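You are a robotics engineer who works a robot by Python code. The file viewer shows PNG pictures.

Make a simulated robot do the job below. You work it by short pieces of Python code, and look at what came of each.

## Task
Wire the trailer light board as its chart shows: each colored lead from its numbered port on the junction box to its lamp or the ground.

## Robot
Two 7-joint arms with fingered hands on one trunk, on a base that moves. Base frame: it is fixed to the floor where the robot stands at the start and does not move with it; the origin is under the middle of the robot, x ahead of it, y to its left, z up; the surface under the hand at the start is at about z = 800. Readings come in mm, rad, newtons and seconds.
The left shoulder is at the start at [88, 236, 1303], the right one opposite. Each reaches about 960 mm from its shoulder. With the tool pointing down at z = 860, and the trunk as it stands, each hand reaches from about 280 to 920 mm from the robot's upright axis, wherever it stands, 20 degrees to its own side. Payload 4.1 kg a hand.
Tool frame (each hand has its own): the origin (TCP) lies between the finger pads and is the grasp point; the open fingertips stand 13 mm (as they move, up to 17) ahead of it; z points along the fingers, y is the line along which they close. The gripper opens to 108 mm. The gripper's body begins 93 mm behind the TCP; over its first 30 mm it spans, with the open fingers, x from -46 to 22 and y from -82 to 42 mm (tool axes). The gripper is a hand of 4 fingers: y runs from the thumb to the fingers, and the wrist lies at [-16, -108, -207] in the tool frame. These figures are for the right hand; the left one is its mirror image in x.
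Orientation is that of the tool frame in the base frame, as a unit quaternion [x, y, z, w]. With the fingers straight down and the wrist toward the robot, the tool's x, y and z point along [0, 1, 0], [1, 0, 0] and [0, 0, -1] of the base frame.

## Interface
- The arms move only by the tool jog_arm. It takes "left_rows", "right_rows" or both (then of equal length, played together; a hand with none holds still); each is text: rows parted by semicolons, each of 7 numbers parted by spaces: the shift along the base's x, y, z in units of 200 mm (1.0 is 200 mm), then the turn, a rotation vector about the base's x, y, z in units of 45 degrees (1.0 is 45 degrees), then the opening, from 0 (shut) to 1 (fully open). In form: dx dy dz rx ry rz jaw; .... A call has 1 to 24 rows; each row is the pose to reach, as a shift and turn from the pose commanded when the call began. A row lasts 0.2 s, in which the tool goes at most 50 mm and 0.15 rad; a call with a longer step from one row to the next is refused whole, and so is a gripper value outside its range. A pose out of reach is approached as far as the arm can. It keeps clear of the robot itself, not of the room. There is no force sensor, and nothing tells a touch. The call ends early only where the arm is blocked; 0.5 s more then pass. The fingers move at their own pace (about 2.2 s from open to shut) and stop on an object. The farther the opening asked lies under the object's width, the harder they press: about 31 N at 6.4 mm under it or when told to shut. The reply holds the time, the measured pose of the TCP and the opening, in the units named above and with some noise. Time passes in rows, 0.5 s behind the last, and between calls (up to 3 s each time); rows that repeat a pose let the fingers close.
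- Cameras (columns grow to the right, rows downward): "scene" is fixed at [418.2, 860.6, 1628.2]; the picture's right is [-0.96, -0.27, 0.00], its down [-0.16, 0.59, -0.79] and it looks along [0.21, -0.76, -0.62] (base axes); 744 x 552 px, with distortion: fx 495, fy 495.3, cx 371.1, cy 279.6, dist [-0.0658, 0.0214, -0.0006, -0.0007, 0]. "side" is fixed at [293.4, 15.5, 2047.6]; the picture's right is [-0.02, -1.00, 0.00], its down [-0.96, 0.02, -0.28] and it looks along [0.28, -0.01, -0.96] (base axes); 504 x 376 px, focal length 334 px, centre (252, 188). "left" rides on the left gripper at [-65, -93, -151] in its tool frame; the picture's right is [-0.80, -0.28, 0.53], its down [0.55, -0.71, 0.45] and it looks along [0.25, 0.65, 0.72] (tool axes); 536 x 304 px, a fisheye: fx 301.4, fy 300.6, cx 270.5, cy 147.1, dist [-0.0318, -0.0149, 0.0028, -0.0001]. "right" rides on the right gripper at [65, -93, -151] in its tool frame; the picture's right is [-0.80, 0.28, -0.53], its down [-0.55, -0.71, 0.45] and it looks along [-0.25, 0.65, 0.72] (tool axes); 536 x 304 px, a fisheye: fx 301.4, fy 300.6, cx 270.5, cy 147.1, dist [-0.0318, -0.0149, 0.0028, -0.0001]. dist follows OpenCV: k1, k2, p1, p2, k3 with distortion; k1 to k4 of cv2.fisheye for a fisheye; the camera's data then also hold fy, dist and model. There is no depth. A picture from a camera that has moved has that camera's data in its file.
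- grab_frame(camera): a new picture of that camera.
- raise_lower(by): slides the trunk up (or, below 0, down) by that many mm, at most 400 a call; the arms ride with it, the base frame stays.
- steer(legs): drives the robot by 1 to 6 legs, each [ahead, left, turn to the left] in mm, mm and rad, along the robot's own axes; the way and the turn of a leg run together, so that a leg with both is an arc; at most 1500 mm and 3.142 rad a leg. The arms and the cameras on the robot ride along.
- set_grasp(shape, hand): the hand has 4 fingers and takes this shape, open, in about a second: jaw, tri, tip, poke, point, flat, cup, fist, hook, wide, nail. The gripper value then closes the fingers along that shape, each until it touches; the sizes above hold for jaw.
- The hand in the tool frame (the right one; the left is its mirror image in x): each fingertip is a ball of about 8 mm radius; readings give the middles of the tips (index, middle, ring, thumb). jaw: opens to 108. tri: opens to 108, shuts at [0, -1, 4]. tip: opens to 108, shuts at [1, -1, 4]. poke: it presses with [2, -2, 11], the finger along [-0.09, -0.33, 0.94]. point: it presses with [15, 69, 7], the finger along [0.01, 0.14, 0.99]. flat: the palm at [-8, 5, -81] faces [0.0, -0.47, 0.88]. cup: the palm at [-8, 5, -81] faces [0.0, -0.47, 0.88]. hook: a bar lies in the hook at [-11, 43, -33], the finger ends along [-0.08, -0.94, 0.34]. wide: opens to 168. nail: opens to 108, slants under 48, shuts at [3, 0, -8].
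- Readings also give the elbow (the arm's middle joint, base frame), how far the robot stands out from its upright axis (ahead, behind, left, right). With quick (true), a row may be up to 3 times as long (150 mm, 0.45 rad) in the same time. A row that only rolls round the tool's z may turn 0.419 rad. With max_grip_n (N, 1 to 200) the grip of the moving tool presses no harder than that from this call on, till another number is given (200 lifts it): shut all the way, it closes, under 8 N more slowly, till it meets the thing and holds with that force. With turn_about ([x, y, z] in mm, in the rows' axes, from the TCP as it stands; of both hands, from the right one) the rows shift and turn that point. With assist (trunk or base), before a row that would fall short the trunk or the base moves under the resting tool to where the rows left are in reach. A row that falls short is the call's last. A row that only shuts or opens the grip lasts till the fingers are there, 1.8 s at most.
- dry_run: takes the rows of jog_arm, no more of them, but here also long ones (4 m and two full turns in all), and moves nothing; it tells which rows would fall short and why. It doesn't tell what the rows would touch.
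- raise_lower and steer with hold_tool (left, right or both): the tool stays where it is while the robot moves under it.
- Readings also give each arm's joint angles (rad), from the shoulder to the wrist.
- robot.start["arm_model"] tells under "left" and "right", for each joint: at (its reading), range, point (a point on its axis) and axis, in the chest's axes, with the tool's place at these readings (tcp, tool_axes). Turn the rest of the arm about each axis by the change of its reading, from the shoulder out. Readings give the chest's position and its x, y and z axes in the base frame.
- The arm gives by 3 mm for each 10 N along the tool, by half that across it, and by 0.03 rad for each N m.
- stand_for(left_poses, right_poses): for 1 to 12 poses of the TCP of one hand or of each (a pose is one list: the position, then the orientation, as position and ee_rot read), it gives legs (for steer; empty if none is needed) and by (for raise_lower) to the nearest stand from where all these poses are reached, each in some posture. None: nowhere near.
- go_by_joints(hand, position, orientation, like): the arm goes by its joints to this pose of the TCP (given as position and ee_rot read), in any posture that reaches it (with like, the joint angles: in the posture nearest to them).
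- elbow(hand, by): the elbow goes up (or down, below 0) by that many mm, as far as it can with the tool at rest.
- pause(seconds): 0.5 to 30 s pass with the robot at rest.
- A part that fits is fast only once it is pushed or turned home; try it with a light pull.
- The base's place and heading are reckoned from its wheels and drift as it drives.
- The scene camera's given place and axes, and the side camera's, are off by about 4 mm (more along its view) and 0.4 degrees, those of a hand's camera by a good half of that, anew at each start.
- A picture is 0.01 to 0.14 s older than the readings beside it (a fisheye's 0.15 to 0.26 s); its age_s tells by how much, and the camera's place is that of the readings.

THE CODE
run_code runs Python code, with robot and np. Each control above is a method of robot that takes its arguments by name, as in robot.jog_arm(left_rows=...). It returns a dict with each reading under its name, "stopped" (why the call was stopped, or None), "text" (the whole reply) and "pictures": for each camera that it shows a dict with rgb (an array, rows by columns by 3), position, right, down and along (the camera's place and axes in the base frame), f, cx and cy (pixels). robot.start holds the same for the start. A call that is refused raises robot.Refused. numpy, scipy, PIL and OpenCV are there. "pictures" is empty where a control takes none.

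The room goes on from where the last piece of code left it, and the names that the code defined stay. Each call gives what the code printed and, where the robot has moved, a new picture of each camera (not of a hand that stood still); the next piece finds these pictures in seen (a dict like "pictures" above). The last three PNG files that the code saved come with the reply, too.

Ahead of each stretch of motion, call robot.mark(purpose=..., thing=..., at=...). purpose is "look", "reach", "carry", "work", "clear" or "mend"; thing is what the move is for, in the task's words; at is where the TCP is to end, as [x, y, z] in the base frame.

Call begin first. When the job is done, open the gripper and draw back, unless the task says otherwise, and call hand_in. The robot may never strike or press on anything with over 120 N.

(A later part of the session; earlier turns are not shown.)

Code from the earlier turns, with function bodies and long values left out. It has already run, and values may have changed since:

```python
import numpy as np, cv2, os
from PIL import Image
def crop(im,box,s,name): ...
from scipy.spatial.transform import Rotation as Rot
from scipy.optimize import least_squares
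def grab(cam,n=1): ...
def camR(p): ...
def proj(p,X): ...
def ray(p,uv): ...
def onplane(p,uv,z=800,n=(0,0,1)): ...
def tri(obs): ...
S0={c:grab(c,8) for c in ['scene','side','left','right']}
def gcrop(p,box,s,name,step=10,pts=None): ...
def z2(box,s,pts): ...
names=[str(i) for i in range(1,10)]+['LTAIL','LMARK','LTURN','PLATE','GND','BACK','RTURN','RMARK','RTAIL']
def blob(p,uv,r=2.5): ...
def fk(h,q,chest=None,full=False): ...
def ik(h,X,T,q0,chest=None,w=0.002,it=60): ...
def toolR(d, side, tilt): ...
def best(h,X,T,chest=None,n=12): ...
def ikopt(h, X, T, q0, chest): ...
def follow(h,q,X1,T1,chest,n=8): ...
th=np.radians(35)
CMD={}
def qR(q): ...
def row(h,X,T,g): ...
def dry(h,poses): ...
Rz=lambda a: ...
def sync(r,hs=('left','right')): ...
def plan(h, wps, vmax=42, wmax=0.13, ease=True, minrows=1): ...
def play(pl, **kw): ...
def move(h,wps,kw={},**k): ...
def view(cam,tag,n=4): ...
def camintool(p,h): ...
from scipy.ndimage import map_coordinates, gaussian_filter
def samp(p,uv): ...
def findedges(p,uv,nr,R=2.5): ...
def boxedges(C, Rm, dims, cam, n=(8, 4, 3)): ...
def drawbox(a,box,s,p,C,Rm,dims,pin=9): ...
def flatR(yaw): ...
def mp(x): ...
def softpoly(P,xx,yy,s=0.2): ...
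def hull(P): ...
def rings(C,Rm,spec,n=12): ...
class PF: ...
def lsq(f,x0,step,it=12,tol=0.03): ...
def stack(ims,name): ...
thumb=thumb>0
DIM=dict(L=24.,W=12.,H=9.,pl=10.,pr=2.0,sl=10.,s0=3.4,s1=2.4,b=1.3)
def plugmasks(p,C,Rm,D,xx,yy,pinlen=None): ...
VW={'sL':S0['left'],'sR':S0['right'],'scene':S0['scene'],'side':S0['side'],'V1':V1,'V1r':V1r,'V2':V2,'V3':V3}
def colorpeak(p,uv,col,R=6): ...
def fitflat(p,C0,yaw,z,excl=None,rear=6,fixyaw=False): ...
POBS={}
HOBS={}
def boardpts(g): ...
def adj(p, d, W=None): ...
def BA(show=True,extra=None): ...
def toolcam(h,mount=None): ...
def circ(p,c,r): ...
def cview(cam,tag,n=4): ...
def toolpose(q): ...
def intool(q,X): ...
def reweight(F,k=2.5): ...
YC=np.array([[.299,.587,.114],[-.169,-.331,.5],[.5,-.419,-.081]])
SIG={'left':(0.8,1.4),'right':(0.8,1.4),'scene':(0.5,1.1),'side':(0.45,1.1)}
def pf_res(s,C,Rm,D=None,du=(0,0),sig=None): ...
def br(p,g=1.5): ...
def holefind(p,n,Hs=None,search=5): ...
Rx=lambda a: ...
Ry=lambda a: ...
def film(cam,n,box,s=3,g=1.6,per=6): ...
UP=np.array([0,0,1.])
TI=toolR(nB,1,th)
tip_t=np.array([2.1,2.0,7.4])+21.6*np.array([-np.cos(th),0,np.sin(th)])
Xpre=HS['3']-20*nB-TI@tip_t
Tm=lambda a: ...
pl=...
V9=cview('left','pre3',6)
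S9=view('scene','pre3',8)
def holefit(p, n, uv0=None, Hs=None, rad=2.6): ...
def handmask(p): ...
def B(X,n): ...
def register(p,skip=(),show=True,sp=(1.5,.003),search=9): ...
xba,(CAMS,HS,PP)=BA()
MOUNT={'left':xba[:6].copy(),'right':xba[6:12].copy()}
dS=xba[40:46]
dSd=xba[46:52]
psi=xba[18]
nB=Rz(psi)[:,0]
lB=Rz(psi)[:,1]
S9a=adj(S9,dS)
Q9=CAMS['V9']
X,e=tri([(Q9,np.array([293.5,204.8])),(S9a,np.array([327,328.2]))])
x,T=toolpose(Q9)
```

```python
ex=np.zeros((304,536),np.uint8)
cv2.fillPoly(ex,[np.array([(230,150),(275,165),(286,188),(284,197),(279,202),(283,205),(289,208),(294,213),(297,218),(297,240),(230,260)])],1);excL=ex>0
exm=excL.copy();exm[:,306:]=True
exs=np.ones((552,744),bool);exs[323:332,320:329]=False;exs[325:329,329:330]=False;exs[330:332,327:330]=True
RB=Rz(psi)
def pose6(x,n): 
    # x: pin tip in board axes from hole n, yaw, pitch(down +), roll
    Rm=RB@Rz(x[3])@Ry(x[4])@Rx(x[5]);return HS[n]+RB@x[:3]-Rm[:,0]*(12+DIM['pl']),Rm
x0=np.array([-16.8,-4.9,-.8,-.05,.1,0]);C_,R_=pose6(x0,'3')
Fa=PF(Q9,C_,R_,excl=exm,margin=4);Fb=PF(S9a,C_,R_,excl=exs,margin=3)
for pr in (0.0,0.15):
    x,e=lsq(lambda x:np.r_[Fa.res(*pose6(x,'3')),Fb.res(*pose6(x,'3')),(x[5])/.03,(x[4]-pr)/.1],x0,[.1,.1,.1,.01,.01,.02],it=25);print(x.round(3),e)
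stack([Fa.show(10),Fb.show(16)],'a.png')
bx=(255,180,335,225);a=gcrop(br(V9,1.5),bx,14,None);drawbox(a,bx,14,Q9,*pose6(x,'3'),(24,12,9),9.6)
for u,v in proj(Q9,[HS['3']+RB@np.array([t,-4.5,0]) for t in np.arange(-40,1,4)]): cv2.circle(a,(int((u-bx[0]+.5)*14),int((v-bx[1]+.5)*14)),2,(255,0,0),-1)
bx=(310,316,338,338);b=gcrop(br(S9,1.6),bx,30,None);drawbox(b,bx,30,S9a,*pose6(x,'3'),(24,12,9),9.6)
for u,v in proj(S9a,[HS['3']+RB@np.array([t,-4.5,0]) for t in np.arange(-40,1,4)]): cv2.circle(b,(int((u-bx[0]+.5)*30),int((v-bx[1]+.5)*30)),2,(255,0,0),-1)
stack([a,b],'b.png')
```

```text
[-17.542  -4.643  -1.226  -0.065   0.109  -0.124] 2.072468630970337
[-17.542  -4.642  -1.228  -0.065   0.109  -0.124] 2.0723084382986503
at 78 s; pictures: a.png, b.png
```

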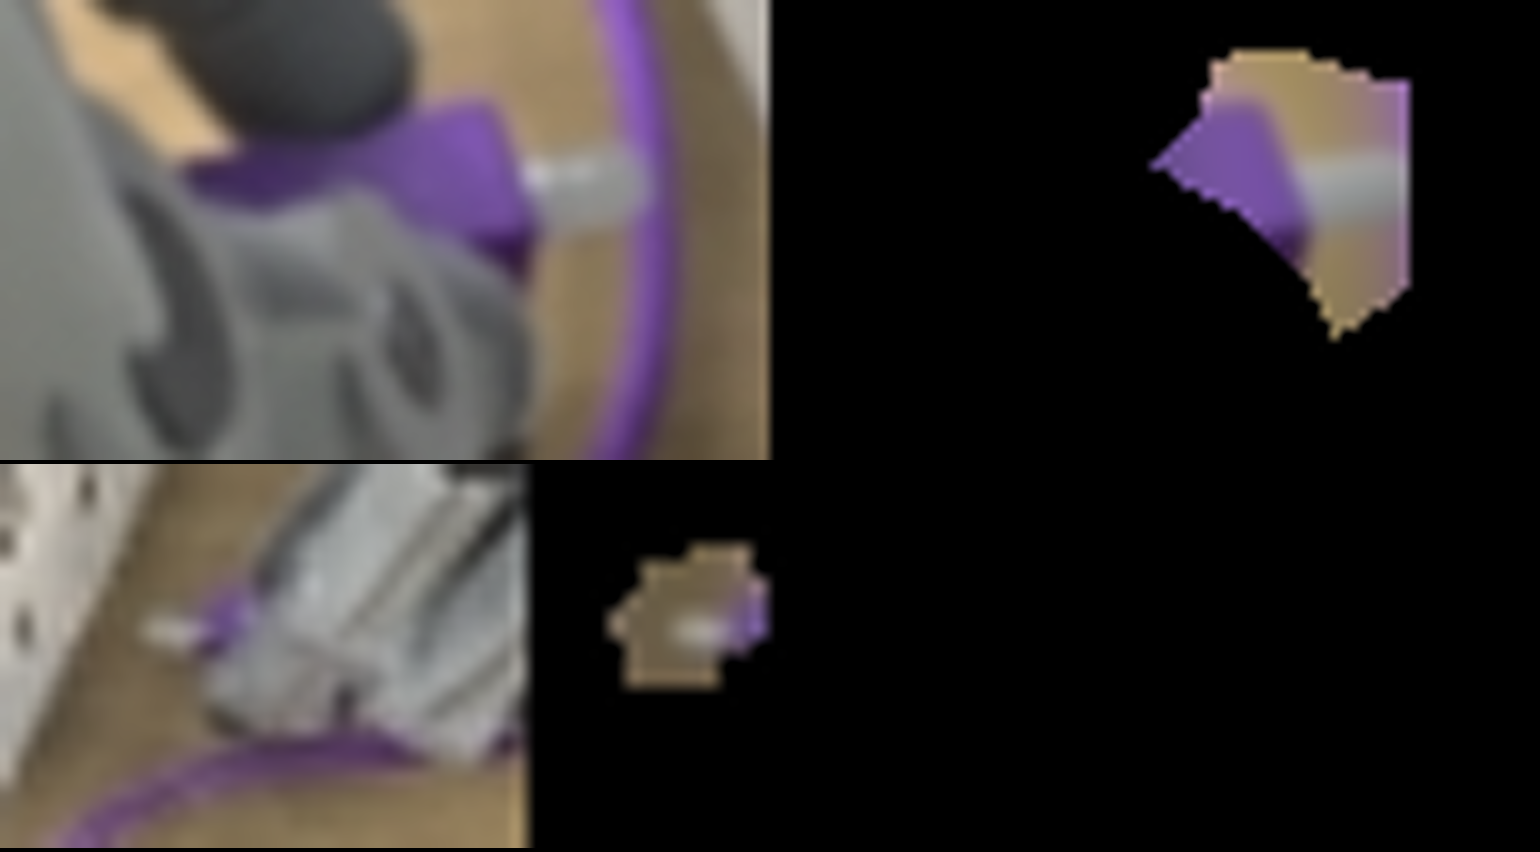

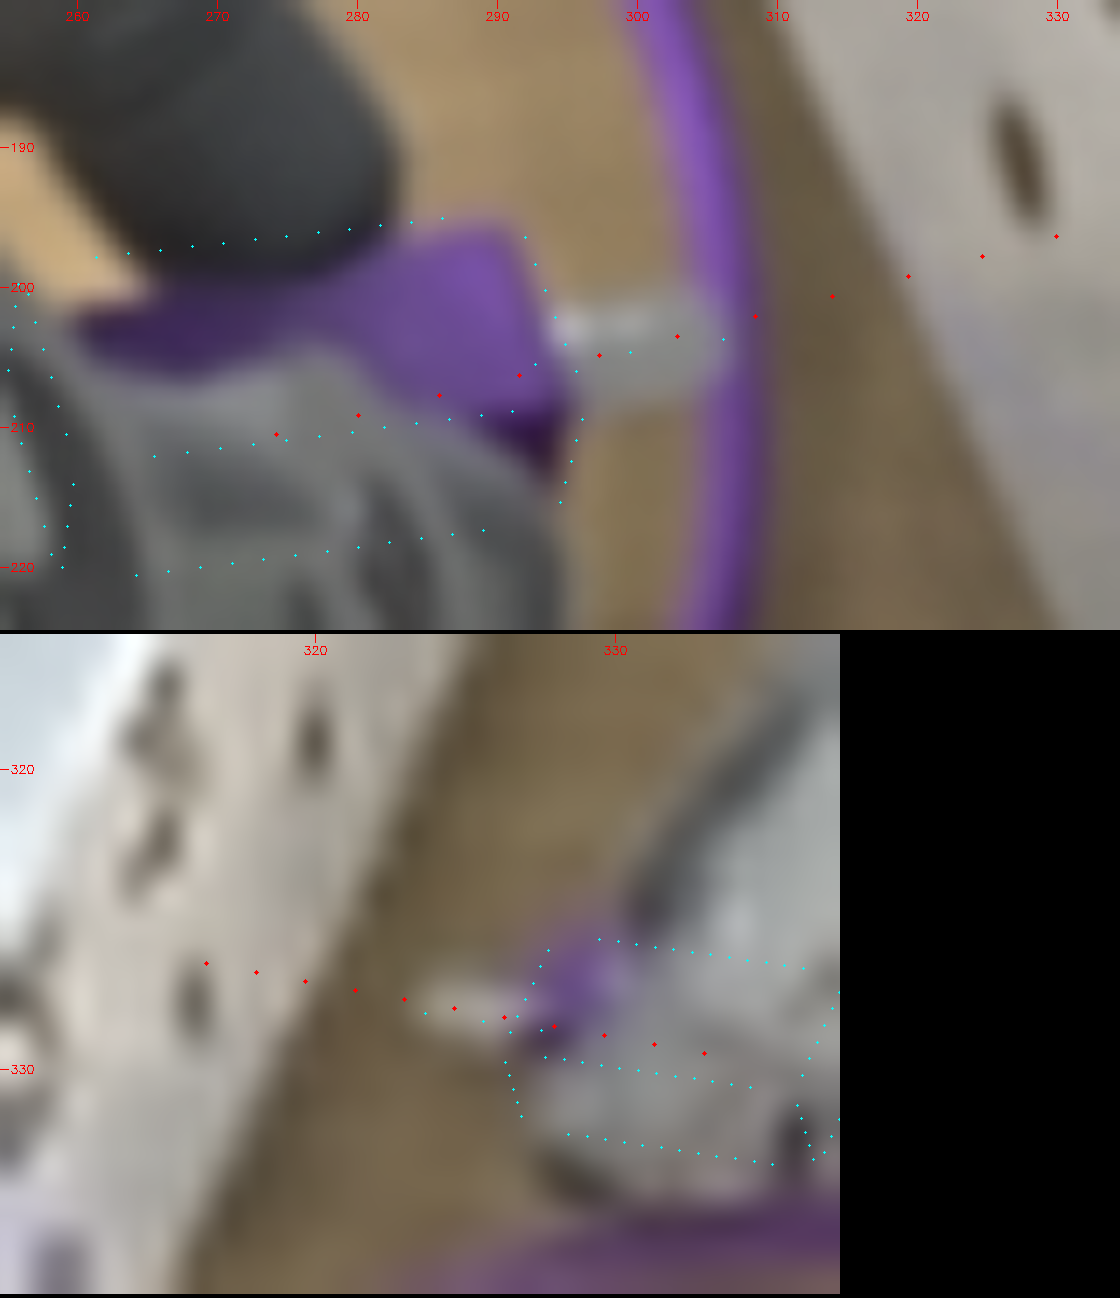

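```python
def nudge(h,dB,g=None,T=None,vmax=6,**kw):
    return move(h,[(CMD[h][0]+RB@np.array(dB,float),T,g)],vmax=vmax,**kw)
r=nudge('left',[13,4.6,0.4])
V10=cview('left','near3',6);S10=adj(view('scene','near3',8),dS);Q10=register(V10,skip=['3'])
def shown(Q,S,n,name='a.png',line=(0,0),g=1.4,extra=None):
    ims=[]
    for p,w,h,s in ((Q,(55,25),(22,28),10),(S,(8,18),(10,9),26)):
        if p is None: continue
        c=proj(p,HS[n])[0].round().astype(int)
        if p['cam']=='right': w=w[::-1]
        bx=(c[0]-w[0],c[1]-h[0],c[0]+w[1],c[1]+h[1]);a=gcrop(br(p,g),bx,s,None,5 if p['cam']=='scene' else 10)
        for u,v in proj(p,[HS[n]+RB@np.array([t,line[0],line[1]]) for t in np.arange(-32,1,4)]): cv2.circle(a,(int((u-bx[0]+.5)*s),int((v-bx[1]+.5)*s)),2,(255,0,0),-1)
        if extra is not None:
            for u,v in proj(p,extra): cv2.circle(a,(int((u-bx[0]+.5)*s),int((v-bx[1]+.5)*s)),1,(0,255,255),-1)
        ims.append(a)
    H_=max(i.shape[0] for i in ims);im=np.hstack([np.pad(i,((0,H_-i.shape[0]),(0,4),(0,0))) for i in ims])
    if name: Image.fromarray(im).save(name)
    return im
shown(Q10,S10,'3');
x,T=toolpose(Q10);print((x-CMD['left'][0]).round(1),Rot.from_matrix(T@TI.T).as_rotvec().round(4),B(x+T@np.array([-15.6,-2.1,20.9]),'3'))
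```

```text
left t 81.2 at [733.8, 106.3, 846.1] err [ 0.7 -0.2  2.3] [-0.005  0.001 -0.001] w 5.9 elbow [346.7, 204.8, 941.6] q [0.29, 0.223, -0.265, 1.506, -0.569, -1.827, 2.468] chest z 1293.3
reg [-0.4 -0.4  0.8] [0.4 0.1 1.3] {'1': [-0.0, -0.0], '2': [0.1, 0.2], '4': [-0.0, -0.1], '5': [-0.0, -0.0], 'LMARK': [-0.1, -0.2], 'LTURN': [0.1, 0.1], 'PLATE': [-0.1, -0.1]} sd [0.29 0.32 0.19]
[ 0.2 -0.5  1.7] [-0.002  -0.0001  0.0002] [-3.44  0.17 -0.51]
at 85 s; pictures: scene, left, side, a.png
```

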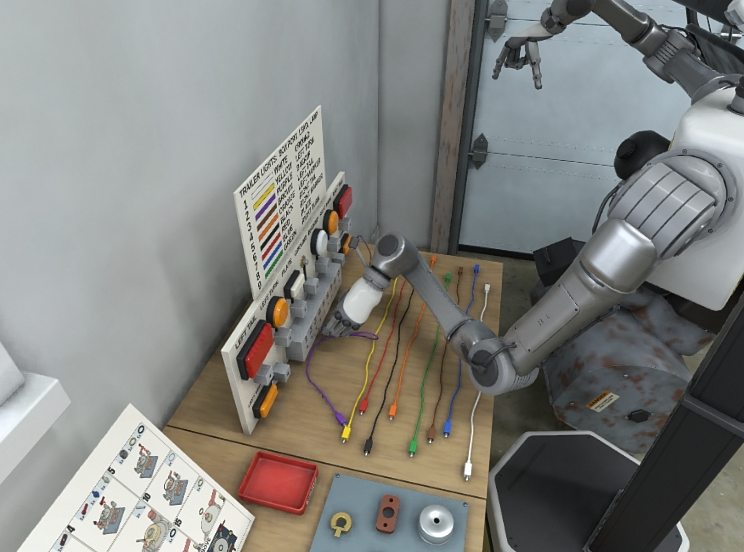

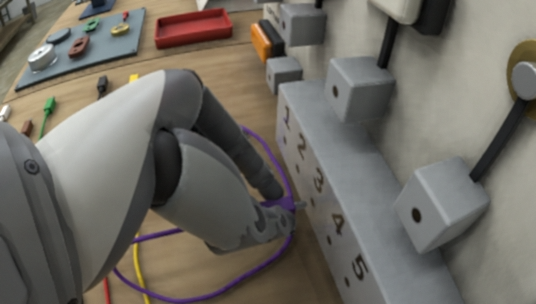

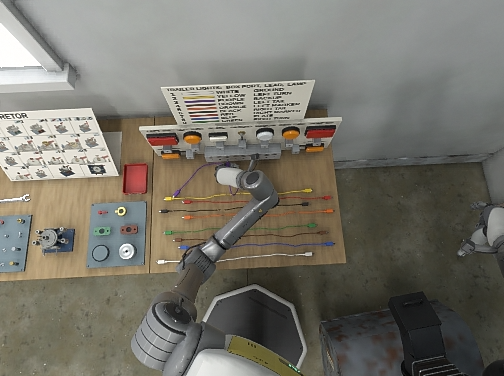

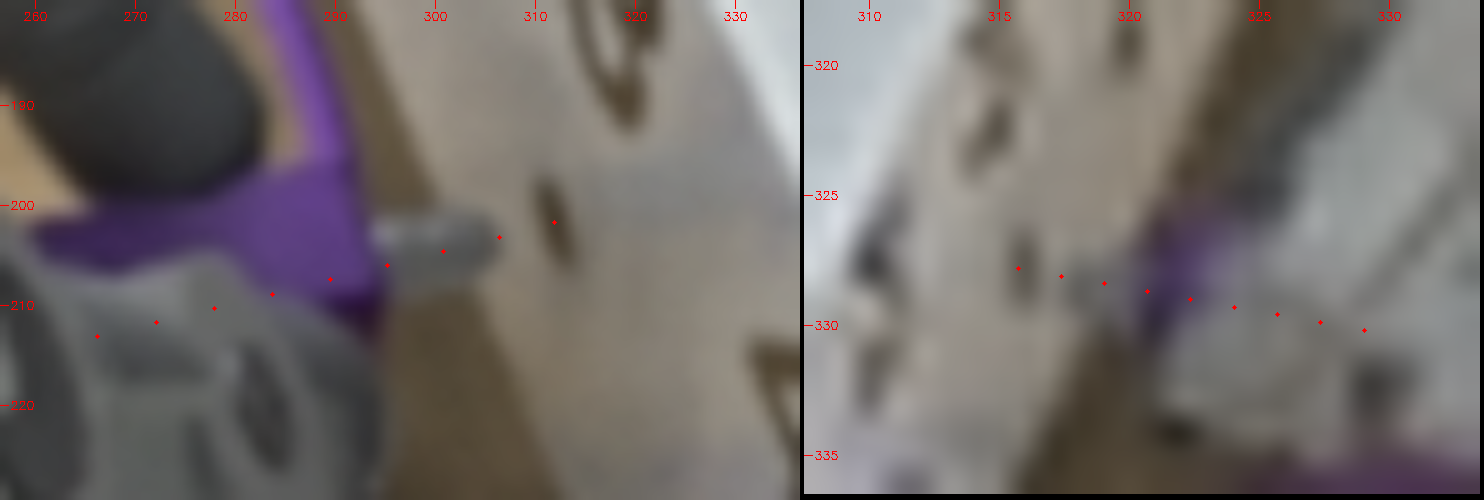

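```python
robot.mark(purpose="work",thing="purple lead's plug into port 3",at=[float(v) for v in CMD['left'][0]+15*nB])
TIPT=np.array([-15.6,-2.1,20.9])
def look(h,n,tip=None,scene=True,name='a.png',nf=4):
    V=cview(h,'at'+n,nf);S=adj(view('scene','at'+n,4),dS) if scene else None;Q=register(V,skip=[n],show=False)
    x,T=toolpose(Q);tip=TIPT if tip is None else tip
    print('holes',list(Q['obs']),'d',Q['d'][:3].round(1),'hand-cmd (board axes)',(RB.T@(x-CMD[h][0])).round(1),(Rot.from_matrix(T@CMD[h][1].T).as_rotvec()*1e3).round(0),'tip if rigid',B(x+T@tip,n))
    shown(Q,S,n,name);return Q,S
r=nudge('left',[8.5,0,0.4],vmax=3)
Q11,S11=look('left','3')
```

```text
left t 86.5 at [738.9, 107.8, 847.2] err [-2.7  1.   3. ] [-0.003  0.001  0.   ] w 5.3 elbow [355.4, 203.0, 942.5] q [0.305, 0.227, -0.258, 1.484, -0.564, -1.817, 2.466] chest z 1292.5
holes ['1', '2', '4', '5', 'LMARK', 'LTURN', 'PLATE'] d [-0.3  0.5 -0.5] hand-cmd (board axes) [-0.9 -0.4  2.2] [-1.  2.  1.] tip if rigid [3.95 0.25 0.29]
at 89 s; pictures: scene, left, side, a.png
```

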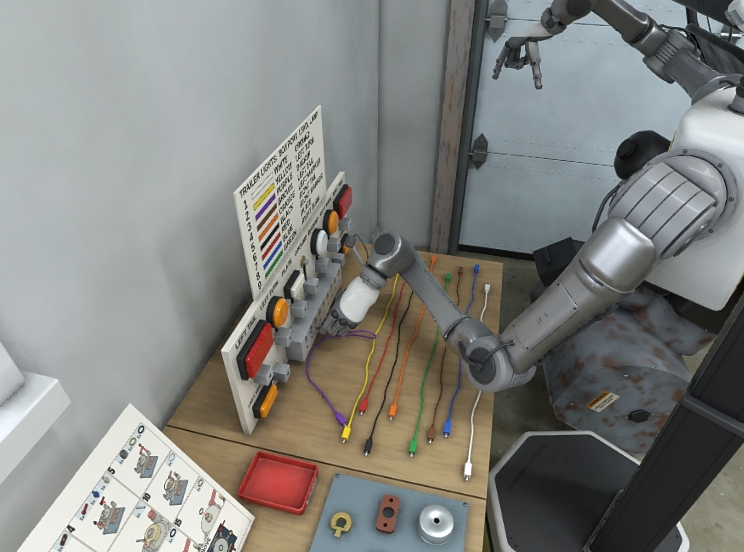

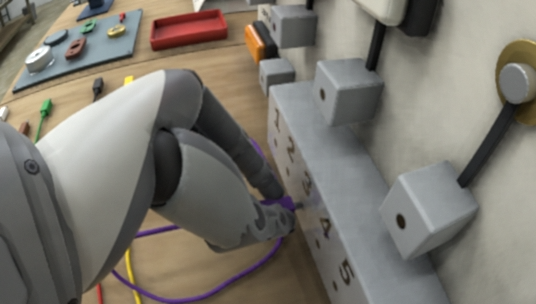

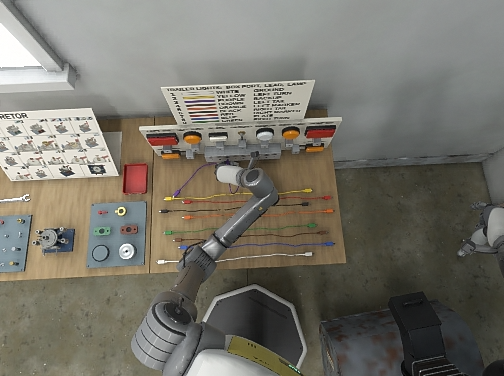

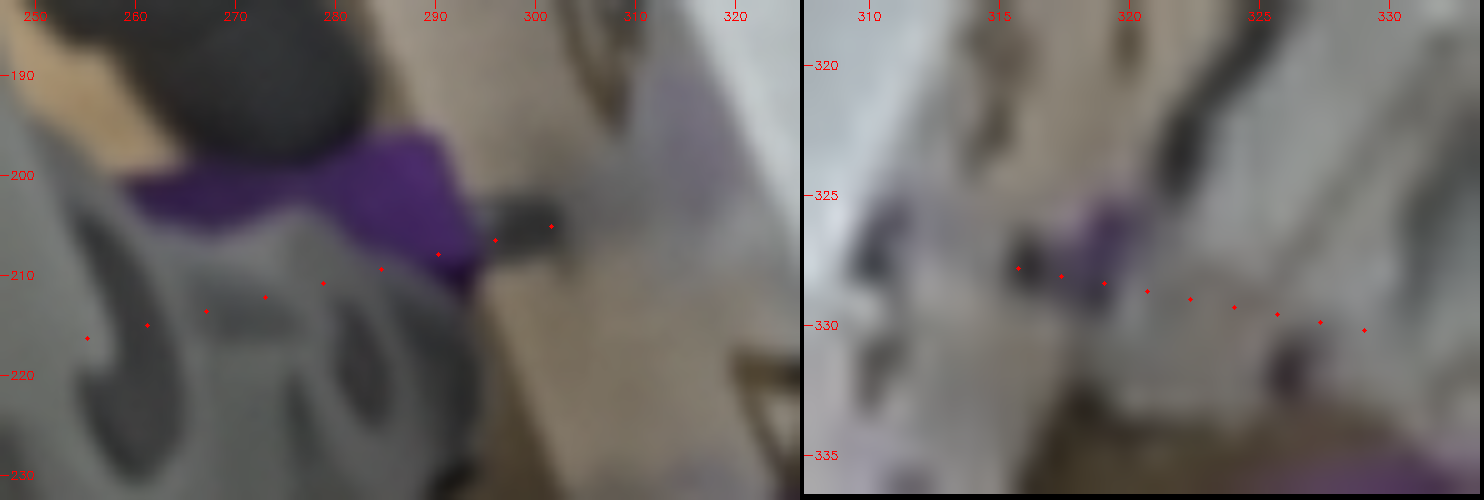

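```python
r=nudge('left',[8.5,-0.2,-0.5],vmax=3)
Q12,S12=look('left','3')
```

```text
left t 92.0 at [747.3, 106.3, 846.1] err [-2.8 -0.5  2.4] [-0.003  0.003  0.   ] w 4.5 elbow [359.2, 200.4, 947.8] q [0.319, 0.23, -0.251, 1.457, -0.555, -1.803, 2.468] chest z 1292.0
holes ['1', '4', '5', 'LTURN', 'PLATE'] d [-1.2  0.   0.5] hand-cmd (board axes) [-2.5 -0.6  1.7] [-4.  3.  0.] tip if rigid [10.89 -0.18 -0.68]
at 94 s; pictures: scene, left, side, a.png
```

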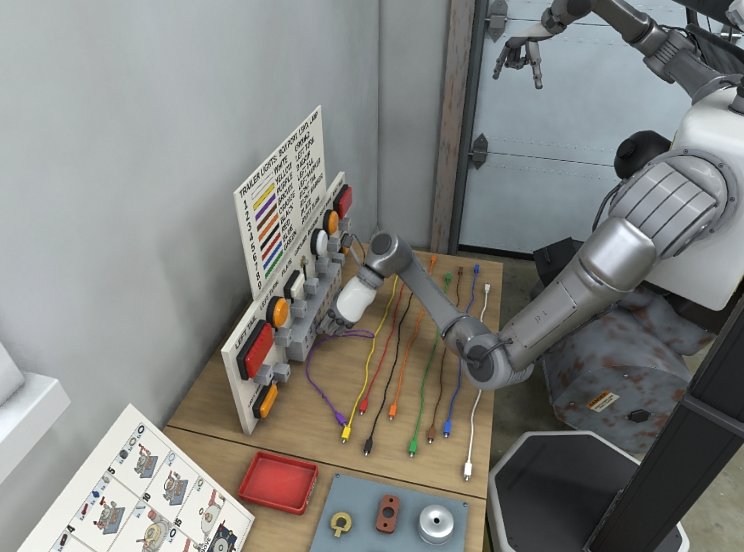

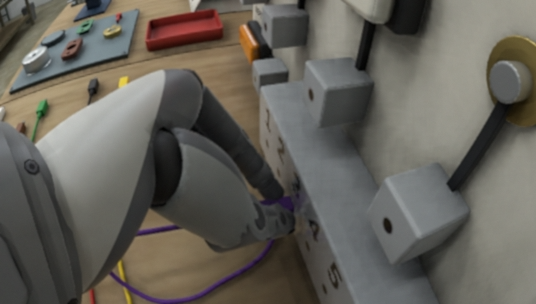

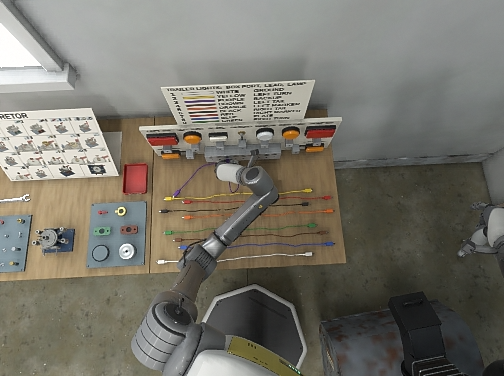

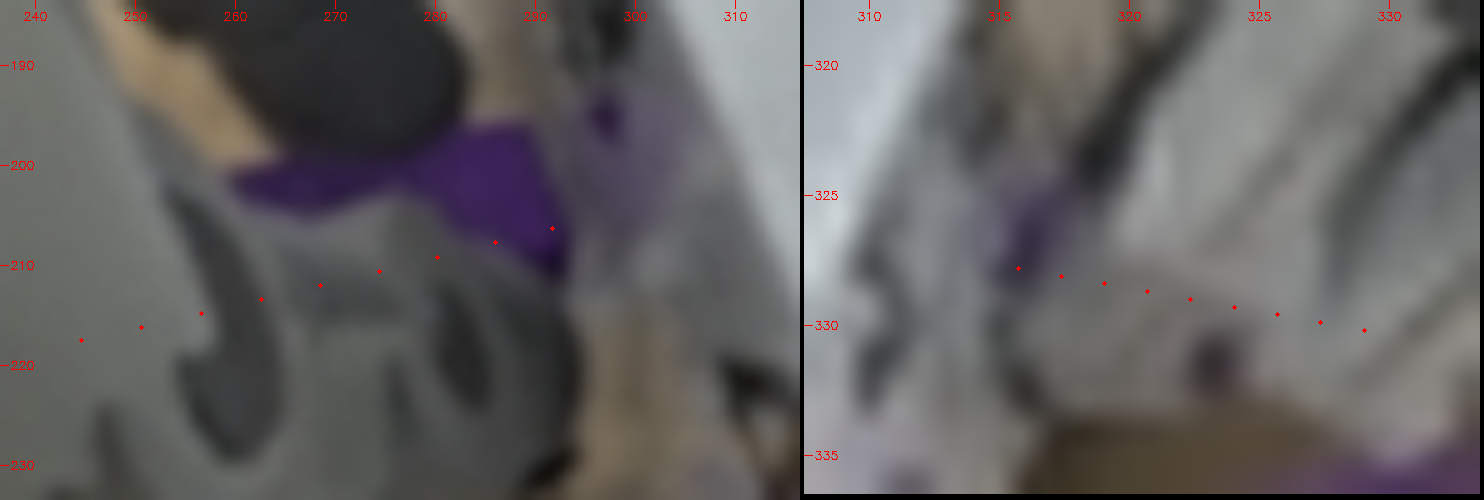

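```python
r=nudge('left',[-5.5,0,0],vmax=3)
Q13,S13=look('left','3')
```

```text
left t 97.2 at [745.5, 106.9, 846.0] err [0.9 0.3 2.3] [-0.003 -0.     0.002] w 5.2 elbow [357.0, 202.6, 945.2] q [0.312, 0.229, -0.253, 1.468, -0.562, -1.805, 2.47] chest z 1292.4
holes ['1', '4', '5', 'LMARK', 'LTURN', 'PLATE'] d [-1.3 -0.3  0.2] hand-cmd (board axes) [ 1.7 -0.5  1.3] [-4.  0. -0.] tip if rigid [ 9.6  -0.12 -1.05]
at 100 s; pictures: scene, side, a.png
```

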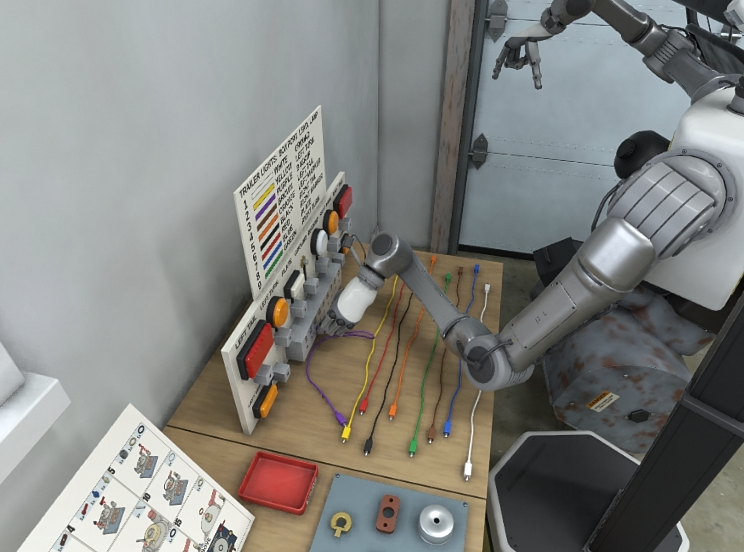

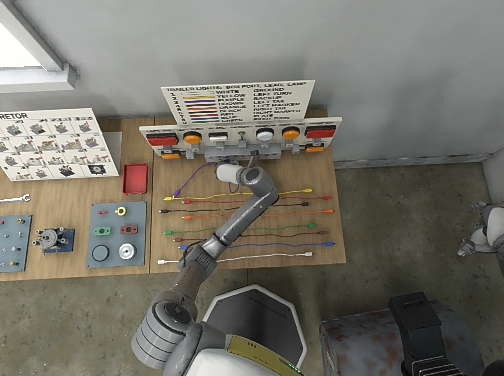

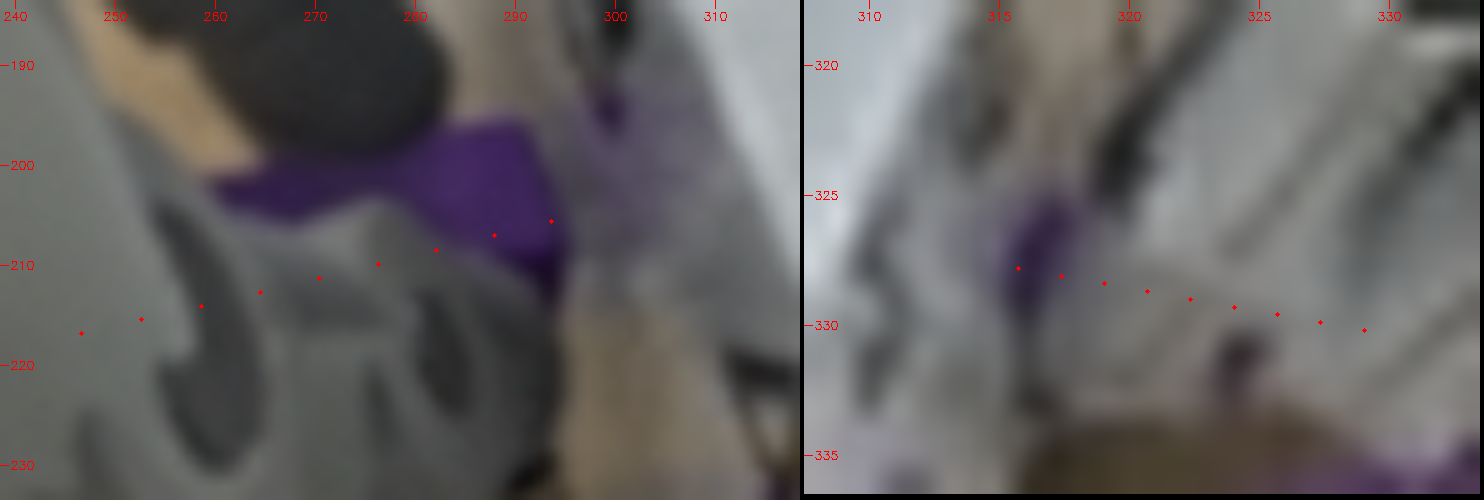

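```python
for v in ('V3','V4','V5','V6'):
    x,T=toolpose(CAMS[v]);X,Tc,_=VW[v]['cmd']['left'];print(v,x.round(1),(x-X).round(1),intool(CAMS[v],PP['purple','R']).round(1))
ZP=xba[27];print(ZP)
YAW={k:np.mean([o[1] for (v,kk),o in POBS.items() if kk==k and v!='side']) for k in PP};print({k:round(v,2) for k,v in YAW.items()})
SIDE={'left':1,'right':-1}
def TY(h,a,tilt=None): return toolR(Rz(a)[:,0],SIDE[h],th if tilt is None else tilt)
def hoverpose(h,C,yaw,up=45):
    T=TY(h,yaw);los=T@np.array([-65*SIDE[h],-93,-151.]);los/=np.linalg.norm(los)
    return np.r_[C[:2],ZP+7]+los*up-Rz(yaw)[:,0]*14,T
def release(h,g=0.17):
    X,T,_=CMD[h];X=X+1.2*nB
    return [(X,T,g),(X,T,g),(X,T,g)]
def chain(h,pre,wps,**k):
    keep=list(CMD[h]);CMD[h]=list(pre[-1]);pl=plan(h,wps,**k);CMD[h]=keep;return pre+pl
robot.mark(purpose="clear",thing="purple lead's plug in port 3",at=[720,100,900])
X0=CMD['left'][0]
pl=chain('left',release('left'),[(X0+RB@[-3,0,16],None,0.17),(X0+RB@[-25,0,55],None,0.25)],vmax=22)
r=play({'left':pl})
k=('yellow','R');Xh,Th=hoverpose('left',PP[k],YAW[k])
robot.mark(purpose="reach",thing="yellow lead's plug",at=[float(v) for v in PP[k]+[0,0,7]])
r=move('left',[((660,-60,925),TY('left',-0.8),0.25),(Xh+[0,15,22],Th,0.25),(Xh,Th,0.25)])
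VH=cview('left','hover')
def hoverfit(V,C,yaw,name='a.png'):
    excl=thumb if V['cam']=='left' else thumbR
    C,yaw,e,F=fitflat(V,C,yaw,ZP,excl);reweight(F);x,e=lsq(lambda x:F.res(np.r_[x[:2],ZP],Rz(x[2])),[C[0],C[1],yaw],[.1,.1,.007]);C=np.r_[x[:2],ZP];yaw=x[2]
    c=proj(V,C)[0].round().astype(int);bx=(c[0]-55,c[1]-40,c[0]+55,c[1]+40);a=gcrop(br(V,1.3),bx,6,None);drawbox(a,bx,6,V,C,Rz(yaw),(24,12,9),9.6)
    Image.fromarray(a).save(name);xx,T=toolpose(V);h=V['cam']
    print('plug',C.round(1),'yaw',round(yaw,3),'rms',round(e,2),'hand-cmd',(xx-CMD[h][0]).round(1));return C,yaw
Cg,yg=hoverfit(VH,PP[k],YAW[k]);print(PP[k],YAW[k])
```

```text
V3 [ 703.  -206.3  854.7] [2.7 2.3 0.1] [ 5.7 16.3 55.1]
V4 [ 724.8 -225.   816.8] [0.4 0.7 1. ] [ 1.1 -3.8 12.2]
V5 [ 724.3 -226.9  813.9] [ 0.2 -0.3  4.7] [ 1.  -3.   8.6]
V6 [ 725.  -228.4  813.2] [ 0.9 -1.8  3.1] [ 2.  -3.5  7.2]
806.194192223971
{('black', 'L'): np.float64(1.61), ('black', 'R'): np.float64(-1.54), ('blue', 'L'): np.float64(1.6), ('blue', 'R'): np.float64(-1.57), ('brown', 'L'): np.float64(1.6), ('brown', 'R'): np.float64(-1.56), ('green', 'L'): np.float64(1.61), ('green', 'R'): np.float64(-1.53), ('orange', 'L'): np.float64(1.59), ('orange', 'R'): np.float64(-1.55), ('purple', 'L'): np.float64(1.68), ('purple', 'R'): np.float64(-1.08), ('red', 'L'): np.float64(1.59), ('red', 'R'): np.float64(-1.54), ('white', 'L'): np.float64(1.61), ('white', 'R'): np.float64(-1.56), ('yellow', 'L'): np.float64(1.61), ('yellow', 'R'): np.float64(-1.52)}
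left t 101.9 at [719.3, 106.8, 899.5] err [-0.3  0.9  0.8] [-0.003  0.001  0.002] w 27.4 elbow [350.2, 204.5, 943.9] q [0.3, 0.229, -0.253, 1.658, -0.595, -1.955, 2.367] chest z 1292.5
left t 105.4 at [614.6, -183.5, 852.0] err [ 0.5 -0.9  0.5] [-0.003 -0.004  0.001] w 28.0 elbow [363.3, 251.6, 954.9] q [0.288, 0.387, -0.738, 1.801, -0.147, -1.115, 1.733] chest z 1293.0
plug [ 637.2 -202.9  806.2] yaw -1.518 rms 2.39 hand-cmd [ 0.7 -1.1  0. ]
[ 637.28602777 -203.45153501  806.19419222] -1.5231942252744022
at 106 s; pictures: scene, left, side, a.png
```

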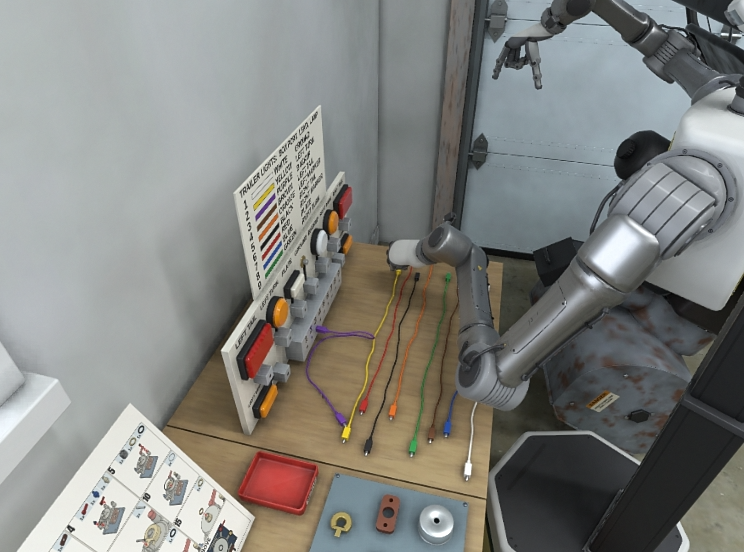

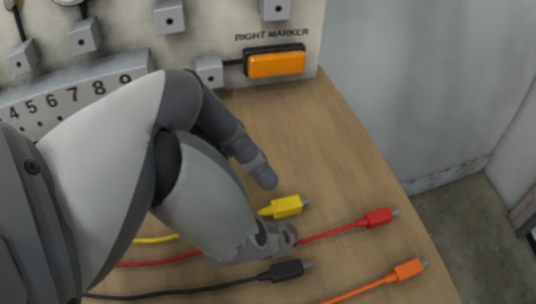

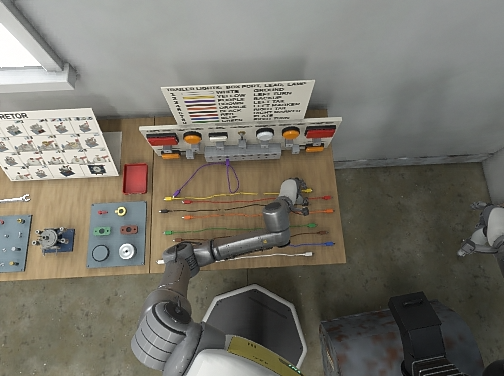

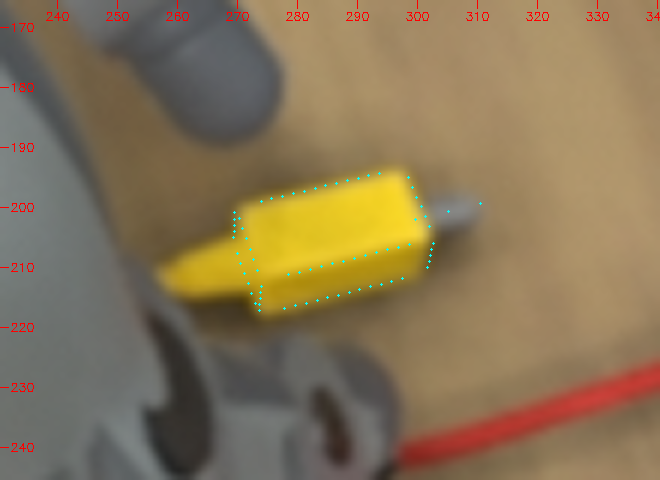

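```python
def overview(name='b.png',sb=(290,250,500,490),db=(150,135,345,270)):
    sc=adj(grab('scene',3)|{'cam':'scene'},dS);sd=adj(grab('side',3)|{'cam':'side'},dSd)
    a=gcrop(sc,sb,3,None,20);b=gcrop(sd,db,5,None,10);H_=max(a.shape[0],b.shape[0])
    Image.fromarray(np.hstack([np.pad(i,((0,H_-i.shape[0]),(0,4),(0,0))) for i in (a,b)])).save(name);return sc,sd
sc,sd=overview()
print(tri([(sc,np.array([374.,336])),(sd,np.array([235.,192.5]))]))
```

```text
(array([630.06411463,  77.4402506 , 821.09503847]), [array([0.1, 0. ]), array([-0., -0.])])
at 110 s; pictures: b.png
```

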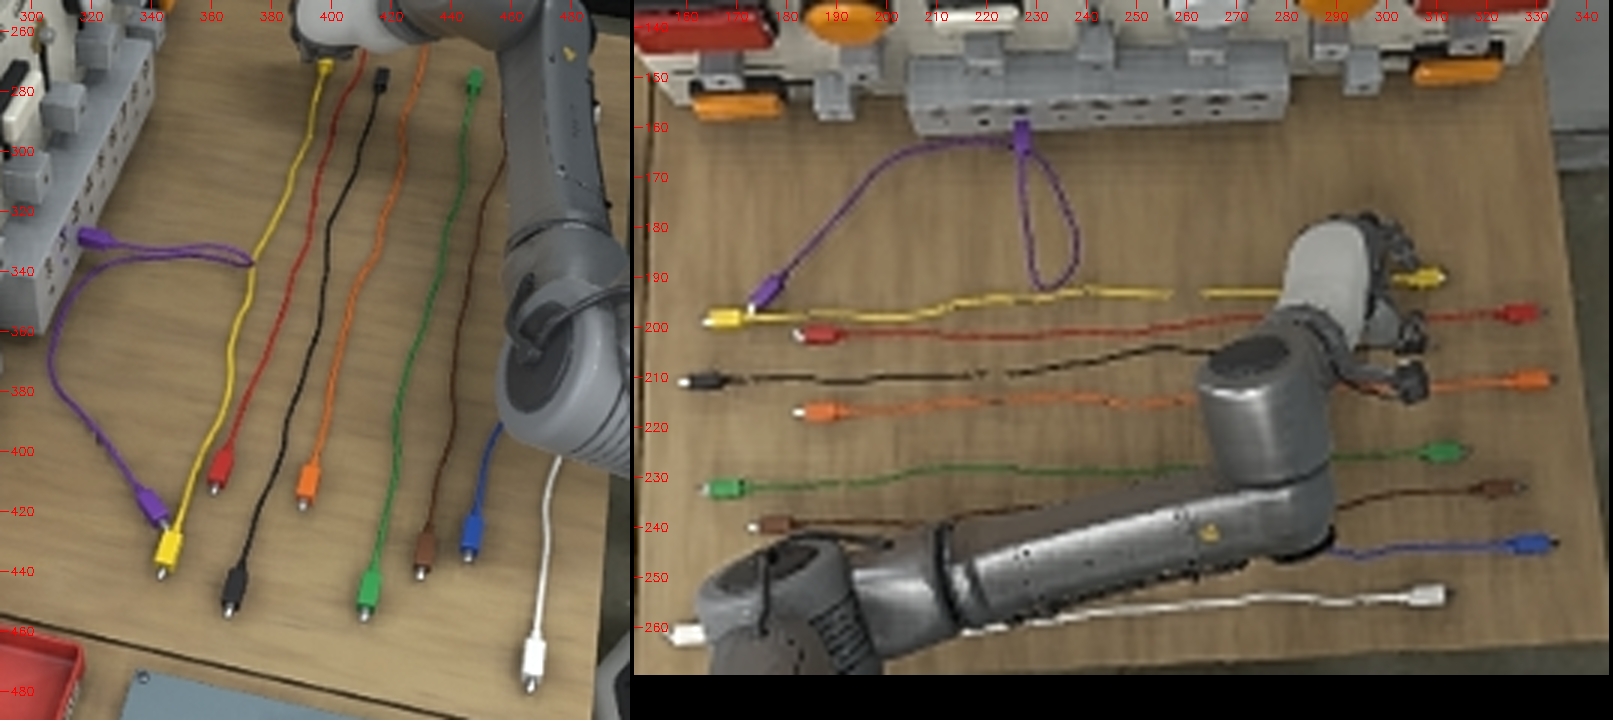

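```python
ZG={'left':812.2,'right':812.2}
def pick(h,V,C,yaw,g=0.2,ahead=4.0,lat=-1.6,grip=12):
    xx,_=toolpose(V);off=xx-CMD[h][0];off[2]=0
    T=TY(h,yaw);d=Rz(yaw)[:,0]
    G=np.r_[(C-ahead*d-lat*T[:,1]-off)[:2],ZG[h]]
    pl=plan(h,[(G+[0,0,19]-2*d,T,g),(G+[0,0,6],T,g),(G,T,g)],vmax=11)
    pl+=[(G,T,g),(G,T,0.0),(G,T,0.0)]
    r=play({h:pl},max_grip_n=grip)
    V=cview(h,'grasp',3);print(r[h+'_fingertips'])
    bx=(235,165,325,245) if h=='left' else (215,165,305,245)
    gcrop(br(V,1.4),bx,7,'a.png');return V
VG=pick('left',VH,Cg,yg)
```

```text
left t 114.5 at [637.0, -198.9, 814.2] err [-0.9 -1.3  2. ] [ 0.    -0.001  0.006] w 6.1 elbow [368.4, 228.7, 949.8] q [0.314, 0.34, -0.724, 1.618, -0.166, -0.988, 1.745] chest z 1293.0
[[-1.6, 9.7, 4.6], [9.1, -3.6, -54.3], [26.6, -7.8, -64.5], [-0.3, -12.6, 2.8]]
at 115 s; pictures: scene, left, side, a.png
```

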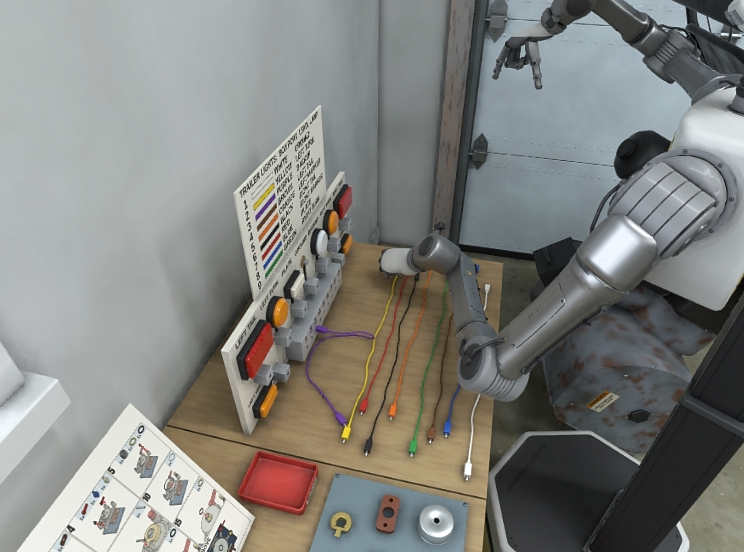

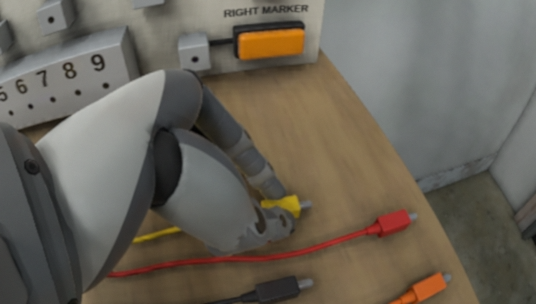

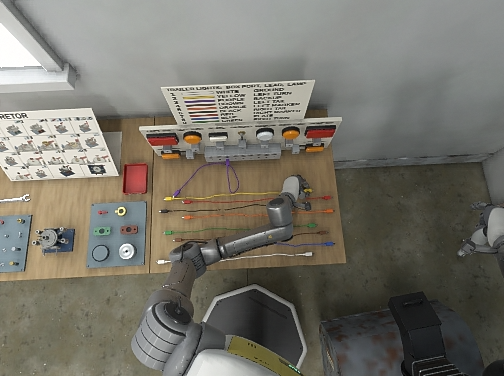

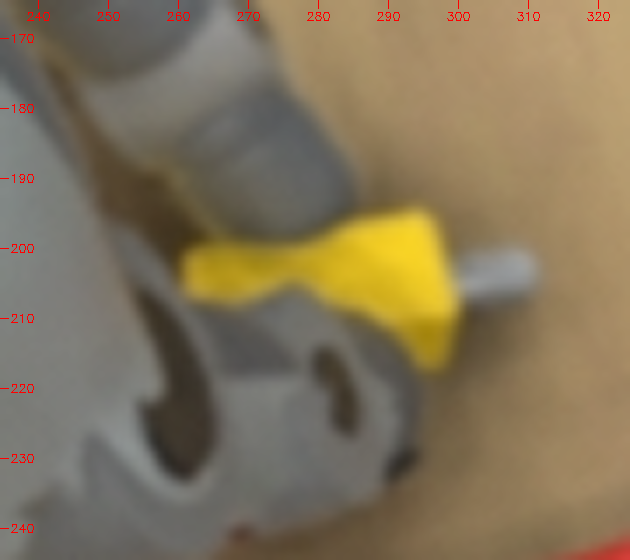

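```python
def dtool(h): return np.array([-np.cos(th)*SIDE[h],0,np.sin(th)])
TIP0={'left':np.array([-15.6,-2.1,20.9])}
def tipguess(h,uv):
    # the pin tip on the pinch's mid-plane, from its pixel
    tc=toolcam(h,MOUNT[h]);return onplane(tc,uv,TIP0[h][1],(0,1,0))
print(tipguess('left',(306.8,203.7)),tipguess('left',(311.8,203)))
def prepose(h,n,tip,so=10):
    T=TY(h,psi);return HS[n]-so*nB-T@tip-RB@OFF[h],T
OFF={'left':np.array([0,-0.5,1.7])}
TIPT=TIP0['left']+3.3*dtool('left')
def carry(h,n,vias,tip,so=10,dry=True,**k):
    Xp,Tp=prepose(h,n,tip,so);X0,T0,_=CMD[h]
    wps=[(X0+[0,0,22],T0,0)]+[(np.array(X,float),TY(h,a),0) for X,a in vias]+[(Xp-14*nB+[0,0,3],Tp,0),(Xp,Tp,0)]
    pl=plan(h,wps,vmax=k.get('vmax',32),wmax=0.11)
    t=robot.dry_run(**{h+'_rows':';'.join(row(h,*p) for p in pl[::1 if len(pl)<=24 else 2])})['text'];print(len(pl),t.split('\n')[0])
    if 'every row' not in t: return None
    return play({h:pl})
robot.mark(purpose="carry",thing="yellow lead's plug to port 2",at=[float(v) for v in prepose('left','2',TIPT,-10)[0]])
r=carry('left','2',[((600,-150,875),-1.3),((580,-30,895),-0.75),((615,90,890),-0.15),((670,130,865),0.03)],TIPT)
if r: Q,S=look('left','2')
```

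```text
[-15.18884759  -2.1         21.33261174] [-17.80901031  -2.1         24.1749983 ]
19 every row is in reach
left t 120.2 at [723.9, 134.5, 846.7] err [ 1.4 -1.6  2.3] [-0.002  0.001  0.004] w 6.1 elbow [326.2, 211.5, 933.5] q [0.23, 0.204, -0.194, 1.567, -0.623, -1.794, 2.4] chest z 1293.3
holes ['1', '4', 'LMARK', 'LTURN'] d [-0.3 -0.  -0.1] hand-cmd (board axes) [ 1.  -2.7  2.3] [-0.  0.  1.] tip if rigid [-9.   -2.16  0.56]
at 122 s; pictures: scene, left, side, a.png
```

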